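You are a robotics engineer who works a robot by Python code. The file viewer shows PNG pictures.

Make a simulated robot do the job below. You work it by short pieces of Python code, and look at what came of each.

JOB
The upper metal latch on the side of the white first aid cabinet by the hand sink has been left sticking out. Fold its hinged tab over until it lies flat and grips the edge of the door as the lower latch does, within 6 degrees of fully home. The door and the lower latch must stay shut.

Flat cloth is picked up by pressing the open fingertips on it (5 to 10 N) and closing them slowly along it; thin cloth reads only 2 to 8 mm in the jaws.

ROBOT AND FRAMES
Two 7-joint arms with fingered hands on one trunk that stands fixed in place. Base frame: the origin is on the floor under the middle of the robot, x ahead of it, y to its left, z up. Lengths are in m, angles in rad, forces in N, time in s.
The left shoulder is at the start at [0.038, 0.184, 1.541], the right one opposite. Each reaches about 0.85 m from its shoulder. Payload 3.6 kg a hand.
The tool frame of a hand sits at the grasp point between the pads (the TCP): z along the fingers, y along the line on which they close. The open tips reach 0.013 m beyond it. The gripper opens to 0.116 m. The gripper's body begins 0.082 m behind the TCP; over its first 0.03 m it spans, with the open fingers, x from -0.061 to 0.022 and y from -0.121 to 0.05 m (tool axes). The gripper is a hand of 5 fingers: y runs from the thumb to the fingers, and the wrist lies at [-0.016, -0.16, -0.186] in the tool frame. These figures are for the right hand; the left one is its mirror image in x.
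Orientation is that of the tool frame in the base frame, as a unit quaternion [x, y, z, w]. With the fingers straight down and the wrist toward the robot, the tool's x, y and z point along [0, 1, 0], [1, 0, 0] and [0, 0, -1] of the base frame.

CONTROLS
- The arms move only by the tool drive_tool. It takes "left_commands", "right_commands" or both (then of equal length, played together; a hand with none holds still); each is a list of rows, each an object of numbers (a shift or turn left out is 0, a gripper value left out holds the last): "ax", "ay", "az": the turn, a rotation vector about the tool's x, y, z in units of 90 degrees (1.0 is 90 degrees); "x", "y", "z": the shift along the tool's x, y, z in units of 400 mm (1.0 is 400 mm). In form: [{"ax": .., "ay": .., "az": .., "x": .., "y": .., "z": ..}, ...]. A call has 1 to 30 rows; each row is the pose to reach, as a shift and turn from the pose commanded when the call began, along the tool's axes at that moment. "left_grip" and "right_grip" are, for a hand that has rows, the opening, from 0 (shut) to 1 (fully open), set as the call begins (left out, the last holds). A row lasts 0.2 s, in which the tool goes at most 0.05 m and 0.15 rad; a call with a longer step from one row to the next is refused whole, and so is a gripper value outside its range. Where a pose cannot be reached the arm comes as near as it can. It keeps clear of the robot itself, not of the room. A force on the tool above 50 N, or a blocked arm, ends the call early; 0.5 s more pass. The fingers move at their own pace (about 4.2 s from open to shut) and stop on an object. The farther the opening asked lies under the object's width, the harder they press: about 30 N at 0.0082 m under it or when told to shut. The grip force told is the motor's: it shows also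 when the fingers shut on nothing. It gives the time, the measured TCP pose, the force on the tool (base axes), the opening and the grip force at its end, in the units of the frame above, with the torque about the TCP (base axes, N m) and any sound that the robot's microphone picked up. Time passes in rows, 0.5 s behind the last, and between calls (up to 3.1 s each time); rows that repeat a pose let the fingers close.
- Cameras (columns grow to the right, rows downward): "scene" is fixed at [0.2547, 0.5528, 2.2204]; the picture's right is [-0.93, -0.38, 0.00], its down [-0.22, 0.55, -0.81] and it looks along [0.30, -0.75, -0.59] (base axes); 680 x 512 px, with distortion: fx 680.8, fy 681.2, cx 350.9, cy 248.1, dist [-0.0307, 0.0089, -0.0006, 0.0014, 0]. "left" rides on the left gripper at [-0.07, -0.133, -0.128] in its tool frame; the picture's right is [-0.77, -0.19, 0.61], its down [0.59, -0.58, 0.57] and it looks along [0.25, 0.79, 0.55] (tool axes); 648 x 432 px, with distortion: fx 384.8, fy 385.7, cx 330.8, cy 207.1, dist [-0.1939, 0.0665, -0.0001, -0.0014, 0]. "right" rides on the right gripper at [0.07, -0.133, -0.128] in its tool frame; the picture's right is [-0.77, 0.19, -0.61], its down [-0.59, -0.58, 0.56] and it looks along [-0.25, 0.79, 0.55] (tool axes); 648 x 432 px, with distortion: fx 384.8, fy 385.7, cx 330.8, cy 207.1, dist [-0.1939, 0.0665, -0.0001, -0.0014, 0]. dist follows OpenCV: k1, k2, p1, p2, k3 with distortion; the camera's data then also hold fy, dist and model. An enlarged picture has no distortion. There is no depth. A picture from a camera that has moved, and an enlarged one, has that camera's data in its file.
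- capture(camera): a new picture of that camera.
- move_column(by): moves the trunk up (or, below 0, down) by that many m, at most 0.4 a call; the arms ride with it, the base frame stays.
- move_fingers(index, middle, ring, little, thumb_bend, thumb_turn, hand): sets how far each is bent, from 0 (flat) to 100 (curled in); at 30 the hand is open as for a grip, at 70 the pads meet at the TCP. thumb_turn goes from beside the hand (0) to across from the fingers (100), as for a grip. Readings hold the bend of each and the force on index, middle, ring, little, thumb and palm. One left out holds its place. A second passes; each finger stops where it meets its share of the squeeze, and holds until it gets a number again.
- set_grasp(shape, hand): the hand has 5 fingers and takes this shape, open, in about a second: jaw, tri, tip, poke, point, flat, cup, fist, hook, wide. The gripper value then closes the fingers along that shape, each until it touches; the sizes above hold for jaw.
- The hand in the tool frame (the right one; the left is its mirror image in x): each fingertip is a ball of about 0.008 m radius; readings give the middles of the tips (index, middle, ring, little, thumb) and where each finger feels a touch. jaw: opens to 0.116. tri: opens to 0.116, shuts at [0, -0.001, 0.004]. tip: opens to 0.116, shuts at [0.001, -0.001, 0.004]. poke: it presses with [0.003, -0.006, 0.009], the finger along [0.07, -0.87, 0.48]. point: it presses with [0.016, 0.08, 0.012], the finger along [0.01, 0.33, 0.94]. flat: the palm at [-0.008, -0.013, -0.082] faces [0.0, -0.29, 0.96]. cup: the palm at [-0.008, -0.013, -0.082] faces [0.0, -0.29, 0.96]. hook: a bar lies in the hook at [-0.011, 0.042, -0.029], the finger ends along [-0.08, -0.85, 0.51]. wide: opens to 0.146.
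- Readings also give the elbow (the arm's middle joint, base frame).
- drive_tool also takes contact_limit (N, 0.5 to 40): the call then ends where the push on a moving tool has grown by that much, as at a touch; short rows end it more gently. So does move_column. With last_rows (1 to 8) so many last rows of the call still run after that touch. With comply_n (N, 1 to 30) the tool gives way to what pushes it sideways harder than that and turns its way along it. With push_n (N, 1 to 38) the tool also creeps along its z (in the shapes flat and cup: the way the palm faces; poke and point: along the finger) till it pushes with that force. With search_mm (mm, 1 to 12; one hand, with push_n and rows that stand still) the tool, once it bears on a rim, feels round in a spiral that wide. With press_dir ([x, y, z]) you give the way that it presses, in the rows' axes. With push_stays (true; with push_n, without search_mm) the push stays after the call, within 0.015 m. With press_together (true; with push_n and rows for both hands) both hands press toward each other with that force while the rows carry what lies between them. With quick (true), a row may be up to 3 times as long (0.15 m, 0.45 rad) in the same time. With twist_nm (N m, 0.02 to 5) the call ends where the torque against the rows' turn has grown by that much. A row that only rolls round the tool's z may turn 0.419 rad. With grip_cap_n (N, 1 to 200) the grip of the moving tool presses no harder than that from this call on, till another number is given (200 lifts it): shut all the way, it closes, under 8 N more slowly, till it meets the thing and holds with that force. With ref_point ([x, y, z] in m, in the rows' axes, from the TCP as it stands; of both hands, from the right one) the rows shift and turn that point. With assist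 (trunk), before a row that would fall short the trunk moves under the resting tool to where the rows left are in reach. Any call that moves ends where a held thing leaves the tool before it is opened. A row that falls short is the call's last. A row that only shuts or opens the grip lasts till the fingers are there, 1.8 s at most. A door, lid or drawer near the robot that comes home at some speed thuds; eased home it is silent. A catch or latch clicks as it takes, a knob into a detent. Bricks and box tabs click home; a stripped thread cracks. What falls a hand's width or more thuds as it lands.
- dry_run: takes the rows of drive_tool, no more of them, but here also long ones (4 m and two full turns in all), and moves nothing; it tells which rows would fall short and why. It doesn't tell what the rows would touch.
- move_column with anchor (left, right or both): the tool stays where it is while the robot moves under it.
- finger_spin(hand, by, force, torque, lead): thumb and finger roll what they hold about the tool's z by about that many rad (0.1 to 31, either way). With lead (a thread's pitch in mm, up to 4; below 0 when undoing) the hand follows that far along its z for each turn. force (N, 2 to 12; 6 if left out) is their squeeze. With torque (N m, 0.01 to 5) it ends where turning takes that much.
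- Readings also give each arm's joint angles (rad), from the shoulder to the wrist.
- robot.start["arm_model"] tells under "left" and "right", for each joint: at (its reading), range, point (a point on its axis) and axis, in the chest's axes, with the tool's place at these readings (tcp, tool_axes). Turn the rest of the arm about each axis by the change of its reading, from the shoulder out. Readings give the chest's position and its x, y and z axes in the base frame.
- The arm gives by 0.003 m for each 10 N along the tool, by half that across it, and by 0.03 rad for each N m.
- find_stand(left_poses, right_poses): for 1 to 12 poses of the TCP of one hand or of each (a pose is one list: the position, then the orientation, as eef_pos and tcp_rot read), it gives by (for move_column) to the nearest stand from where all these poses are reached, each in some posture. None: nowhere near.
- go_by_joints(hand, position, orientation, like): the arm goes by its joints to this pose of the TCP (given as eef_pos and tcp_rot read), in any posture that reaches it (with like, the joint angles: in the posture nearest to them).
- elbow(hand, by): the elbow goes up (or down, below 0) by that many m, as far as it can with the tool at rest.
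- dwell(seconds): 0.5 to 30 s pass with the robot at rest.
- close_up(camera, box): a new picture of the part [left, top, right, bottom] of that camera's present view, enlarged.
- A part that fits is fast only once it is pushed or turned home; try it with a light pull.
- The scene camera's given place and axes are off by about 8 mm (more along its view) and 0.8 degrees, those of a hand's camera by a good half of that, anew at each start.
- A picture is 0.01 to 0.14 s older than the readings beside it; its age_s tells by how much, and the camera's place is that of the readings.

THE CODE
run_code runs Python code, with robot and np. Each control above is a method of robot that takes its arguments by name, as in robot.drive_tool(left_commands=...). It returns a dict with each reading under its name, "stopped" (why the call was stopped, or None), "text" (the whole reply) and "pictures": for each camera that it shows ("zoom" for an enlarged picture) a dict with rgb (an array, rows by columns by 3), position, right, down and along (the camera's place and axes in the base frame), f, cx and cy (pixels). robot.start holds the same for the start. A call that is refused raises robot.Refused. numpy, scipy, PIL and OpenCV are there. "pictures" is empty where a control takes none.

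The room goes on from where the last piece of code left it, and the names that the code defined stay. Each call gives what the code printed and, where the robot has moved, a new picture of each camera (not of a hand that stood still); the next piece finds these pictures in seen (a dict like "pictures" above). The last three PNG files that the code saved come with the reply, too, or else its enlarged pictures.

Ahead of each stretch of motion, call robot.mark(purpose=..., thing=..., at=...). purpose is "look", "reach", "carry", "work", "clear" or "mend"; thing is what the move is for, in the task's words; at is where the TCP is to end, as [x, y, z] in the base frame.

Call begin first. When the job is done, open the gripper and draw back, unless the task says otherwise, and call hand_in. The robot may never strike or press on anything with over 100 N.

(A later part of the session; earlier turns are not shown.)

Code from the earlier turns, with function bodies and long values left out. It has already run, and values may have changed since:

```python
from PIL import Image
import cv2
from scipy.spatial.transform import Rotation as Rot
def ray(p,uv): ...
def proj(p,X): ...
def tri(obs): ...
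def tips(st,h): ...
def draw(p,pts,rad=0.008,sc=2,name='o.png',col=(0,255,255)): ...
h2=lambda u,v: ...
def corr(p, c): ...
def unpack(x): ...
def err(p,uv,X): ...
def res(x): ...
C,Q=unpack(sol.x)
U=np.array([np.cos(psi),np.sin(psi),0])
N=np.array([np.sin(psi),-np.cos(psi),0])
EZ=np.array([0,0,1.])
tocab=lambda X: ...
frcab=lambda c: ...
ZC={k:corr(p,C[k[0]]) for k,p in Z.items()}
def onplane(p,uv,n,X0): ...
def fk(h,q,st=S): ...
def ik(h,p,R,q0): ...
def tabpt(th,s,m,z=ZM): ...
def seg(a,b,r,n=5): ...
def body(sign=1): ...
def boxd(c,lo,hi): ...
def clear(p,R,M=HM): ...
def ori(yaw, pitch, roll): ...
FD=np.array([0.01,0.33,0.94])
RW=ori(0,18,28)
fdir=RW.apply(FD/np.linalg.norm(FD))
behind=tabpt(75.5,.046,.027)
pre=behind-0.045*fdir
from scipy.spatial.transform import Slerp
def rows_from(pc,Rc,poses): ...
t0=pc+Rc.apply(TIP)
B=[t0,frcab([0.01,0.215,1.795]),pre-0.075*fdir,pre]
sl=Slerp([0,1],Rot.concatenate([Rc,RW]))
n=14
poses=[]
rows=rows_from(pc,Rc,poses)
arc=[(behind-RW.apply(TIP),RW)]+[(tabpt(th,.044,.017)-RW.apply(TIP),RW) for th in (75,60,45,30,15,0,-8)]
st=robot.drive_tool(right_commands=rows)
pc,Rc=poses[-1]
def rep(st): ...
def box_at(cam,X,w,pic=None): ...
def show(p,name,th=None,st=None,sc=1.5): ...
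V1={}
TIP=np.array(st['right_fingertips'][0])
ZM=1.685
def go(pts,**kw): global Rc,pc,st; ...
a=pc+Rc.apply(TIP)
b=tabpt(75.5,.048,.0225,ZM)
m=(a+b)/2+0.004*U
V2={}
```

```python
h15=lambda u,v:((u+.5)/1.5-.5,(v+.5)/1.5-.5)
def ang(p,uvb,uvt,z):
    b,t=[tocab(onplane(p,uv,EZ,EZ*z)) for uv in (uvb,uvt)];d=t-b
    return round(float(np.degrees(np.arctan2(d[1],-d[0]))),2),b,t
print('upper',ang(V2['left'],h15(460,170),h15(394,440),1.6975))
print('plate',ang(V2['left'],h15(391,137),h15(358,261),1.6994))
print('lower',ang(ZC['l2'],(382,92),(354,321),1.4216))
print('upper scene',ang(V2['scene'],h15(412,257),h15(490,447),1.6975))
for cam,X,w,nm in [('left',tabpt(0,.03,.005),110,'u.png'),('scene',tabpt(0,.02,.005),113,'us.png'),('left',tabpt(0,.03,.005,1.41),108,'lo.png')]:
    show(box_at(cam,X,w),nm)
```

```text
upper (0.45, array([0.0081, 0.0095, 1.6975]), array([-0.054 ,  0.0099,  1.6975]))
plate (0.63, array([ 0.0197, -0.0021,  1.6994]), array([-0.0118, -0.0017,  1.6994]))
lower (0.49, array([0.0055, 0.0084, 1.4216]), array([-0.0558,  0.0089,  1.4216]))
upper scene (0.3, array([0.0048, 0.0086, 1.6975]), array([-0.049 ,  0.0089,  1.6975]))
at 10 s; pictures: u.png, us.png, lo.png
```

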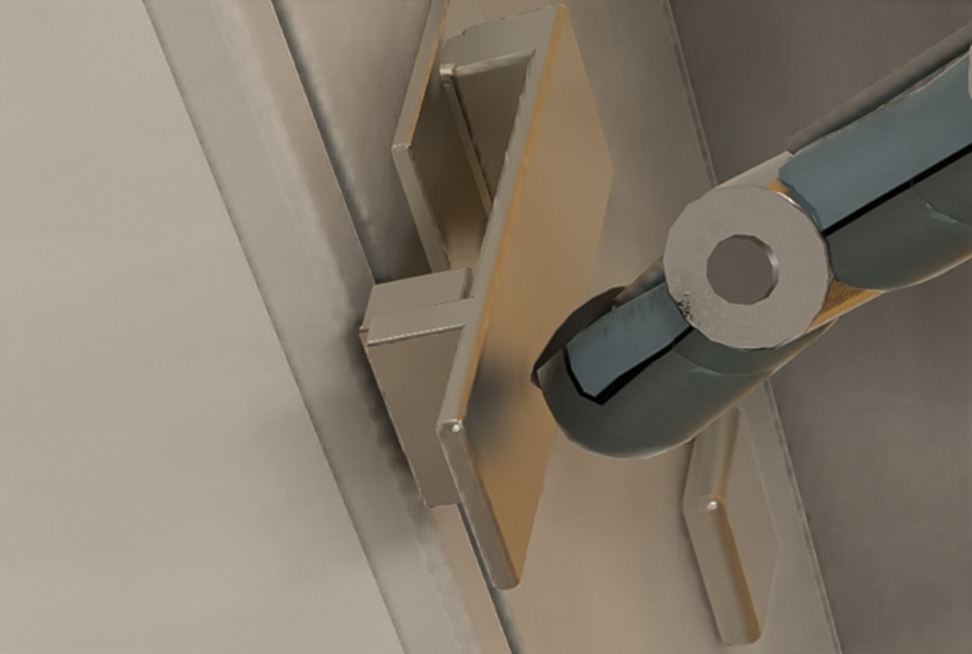

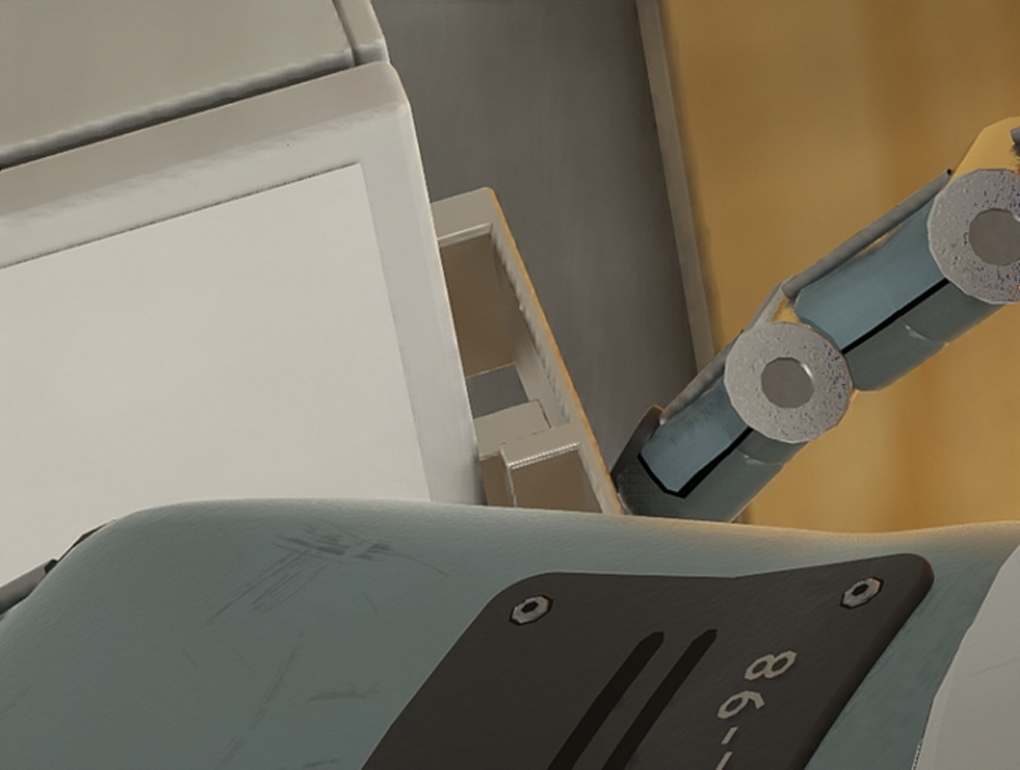

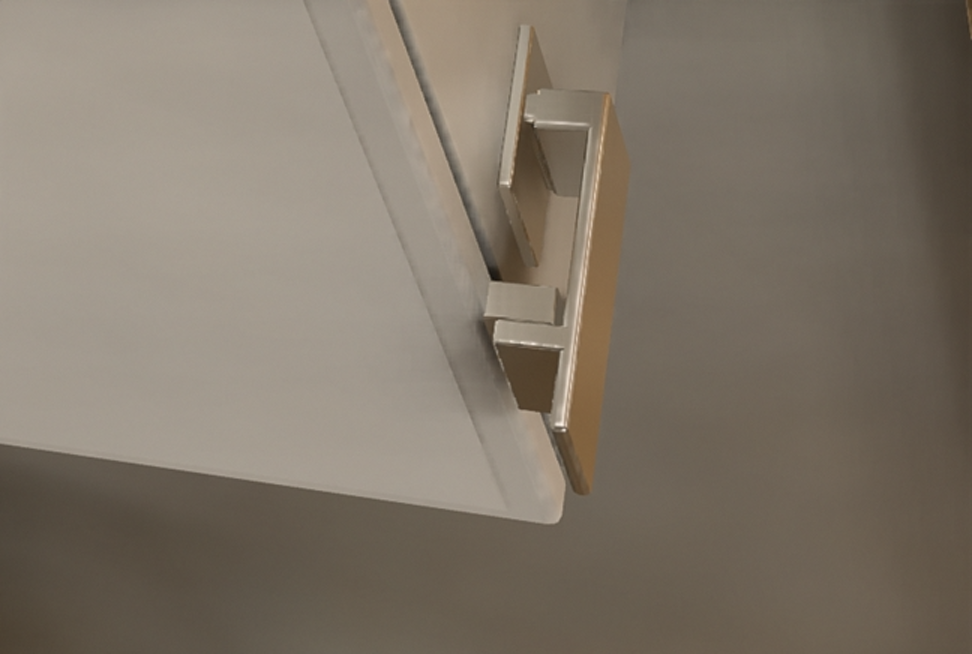

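```python
a=pc+Rc.apply(TIP);b=a+0.12*N+0.02*EZ-0.005*U
print(clear(b-RW.apply(TIP),RW))
robot.mark(purpose='clear',thing='hinged tab of the upper latch',at=[float(v) for v in b-RW.apply(TIP)])
go([a+(b-a)*t for t in (.08,.27,.52,.77,.93,1)],right_grip=1.0)
print(st['text'])
V3={}
for cam,X,w,nm in [('left',tabpt(0,.025,.005,1.692),125,'u'),('right',tabpt(0,.02,.005),130,'ur'),('left',tabpt(0,.03,.005,1.41),108,'lo')]:
    V3[nm]=box_at(cam,X,w);show(V3[nm],nm+'.png')
```

```text
[0.1453 0.1105 0.2139]
stopped None t 11.3
tip cab [-0.0457  0.1354  1.7022] cmd [-0.047   0.1362  1.705 ]
F cab [-0.1  0.3  0.4] fingers [0.0, 0.0, 0.1, 0.0, 0.1, 0.0] bend [23.0, 100.0, 100.0, 100.0, 100.0, 89.0]
time: 11.3
left_eef_pos: [0.4812, 0.3043, 1.7731]
left_tcp_rot: [0.706, 0.708, -0.001, 0.001]
left_force: [0.1, -0.4, 1.5]
left_torque: [0.03, 0.03, 0.02]
left_width: 0.1158
left_grip_force: 0.1
left_shape: jaw
left_bend: [30.0, 30.0, 30.0, 30.0, 30.0, 98.0]
left_finger forces: [0.0, 0.0, 0.0, 0.0, 0.0, 0.1]
left_fingertips: [[-0.0094, 0.0659, 0.005], [0.0101, 0.0659, 0.0053], [0.0276, 0.0659, -0.0003], [0.0445, 0.0656, -0.0193], [-0.0004, -0.0679, 0.0043]]
left_joint angles: [2.046, 1.318, -0.859, 1.236, 1.452, -1.827, 0.382]
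left_elbow: [0.1906, 0.3954, 1.7109]
right_eef_pos: [0.4075, 0.0229, 1.6753]
right_tcp_rot: [0.652, 0.703, 0.276, -0.061]
right_force: [-0.3, -0.1, 0.4]
right_torque: [0.03, -0.01, -0.04]
right_width: 0.0
right_grip_force: 0.1
right_shape: point
right_bend: [23.0, 100.0, 100.0, 100.0, 100.0, 89.0]
right_finger forces: [0.0, 0.0, 0.1, 0.0, 0.1, 0.0]
right_fingertips: [[0.0163, 0.0776, 0.0051], [-0.0115, -0.0275, -0.0539], [-0.0257, -0.0311, -0.0598], [-0.0382, -0.0318, -0.0657], [0.018, 0.0294, -0.037]]
right_joint angles: [2.004, 1.136, -0.92, 2.267, -1.902, 1.473, -1.278]
right_elbow: [0.2355, -0.3619, 1.7077]
right joints allow a turn about the tool's z of: [1.92, -0.873]
trunk travel left (down, up): [-0.706, 0.057]
chest position: [0.0003, -0.0003, 1.5131]
chest axes: [[1.0, -0.0001, -0.0012], [0.0001, 1.0, -0.0001], [0.0012, 0.0001, 1.0]]
at 11 s; pictures: scene, right, u.png, ur.png, lo.png
```

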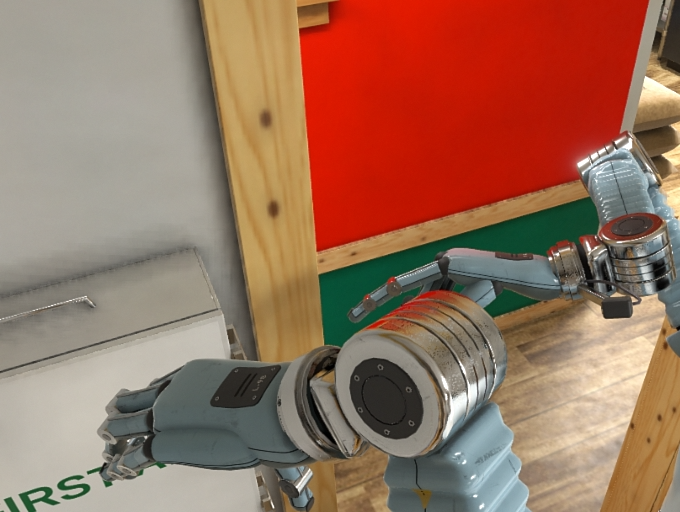

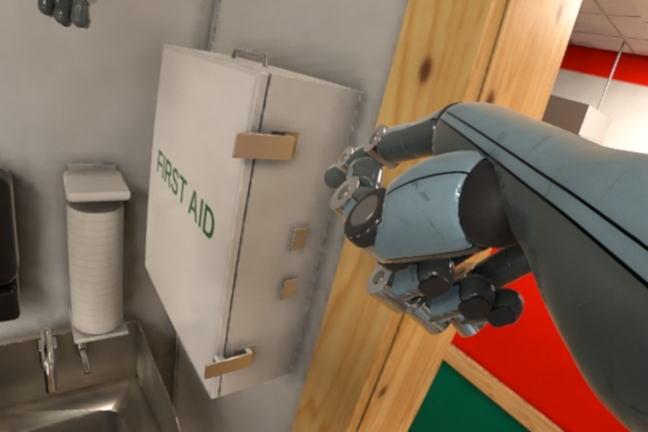

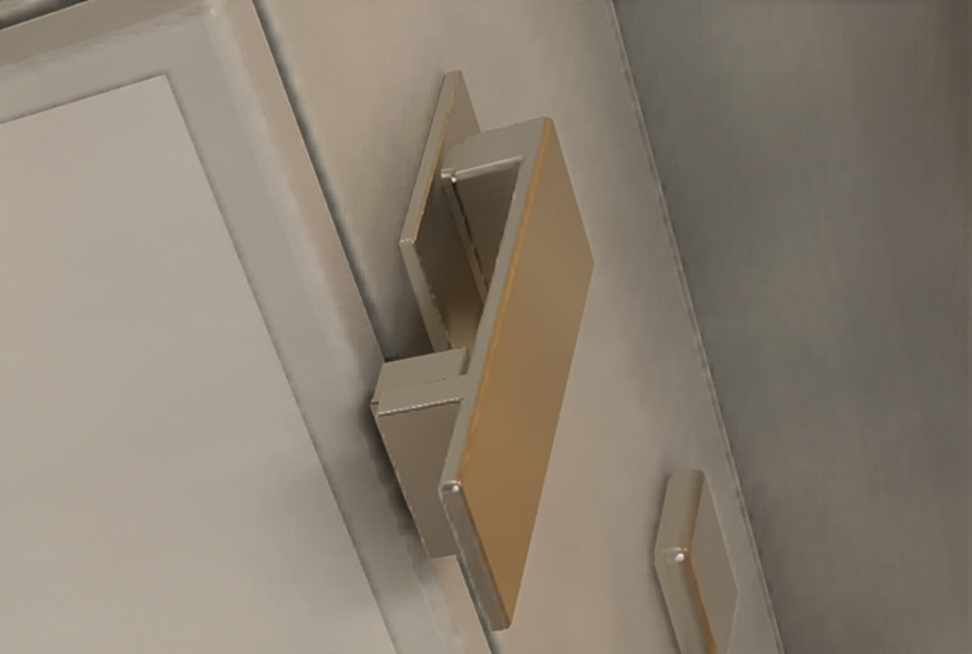

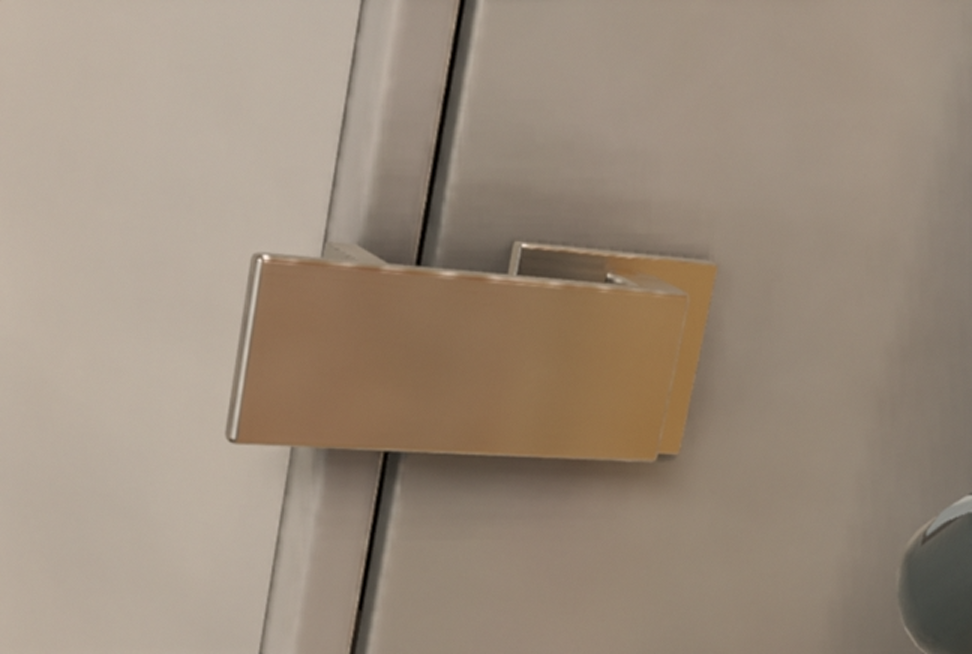

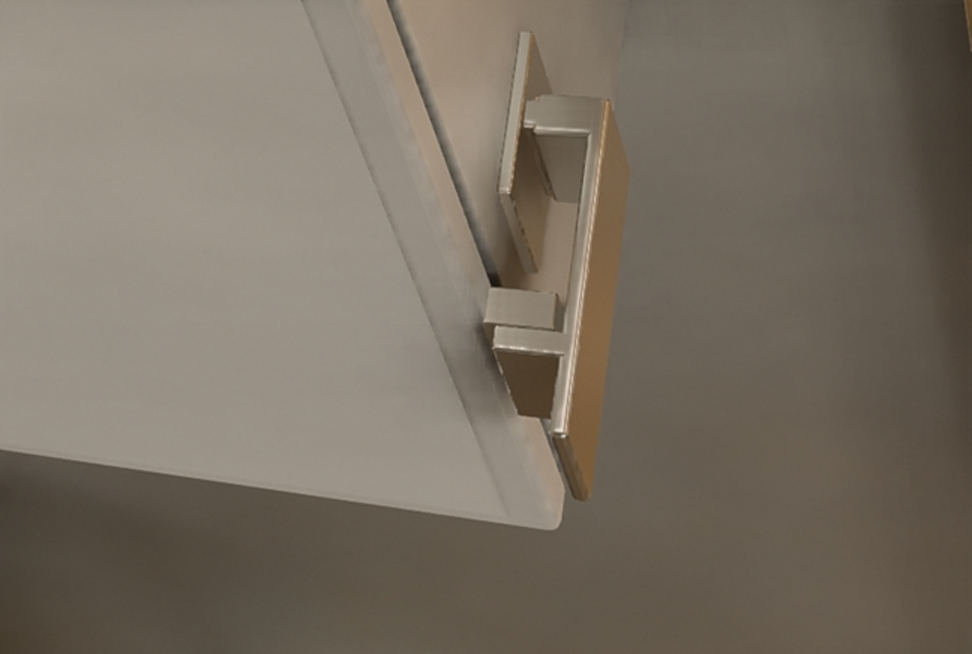

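```python
print('upper',ang(V3['u'],h15(549,119),h15(457,486),1.6975))
print('plate',ang(V3['u'],h15(458,72),h15(413,241),1.6994))
print('lower',ang(V3['lo'],h15(608,99),h15(566,433),1.4216))
```

```text
upper (0.26, array([0.008 , 0.0092, 1.6975]), array([-0.054 ,  0.0095,  1.6975]))
plate (0.62, array([ 0.0198, -0.002 ,  1.6994]), array([-0.0117, -0.0017,  1.6994]))
lower (0.32, array([0.0083, 0.0094, 1.4216]), array([-0.0534,  0.0098,  1.4216]))
at 11 s; pictures: none, as the robot has not moved
```

Request:
hand_in()

```text
Handed in.
```

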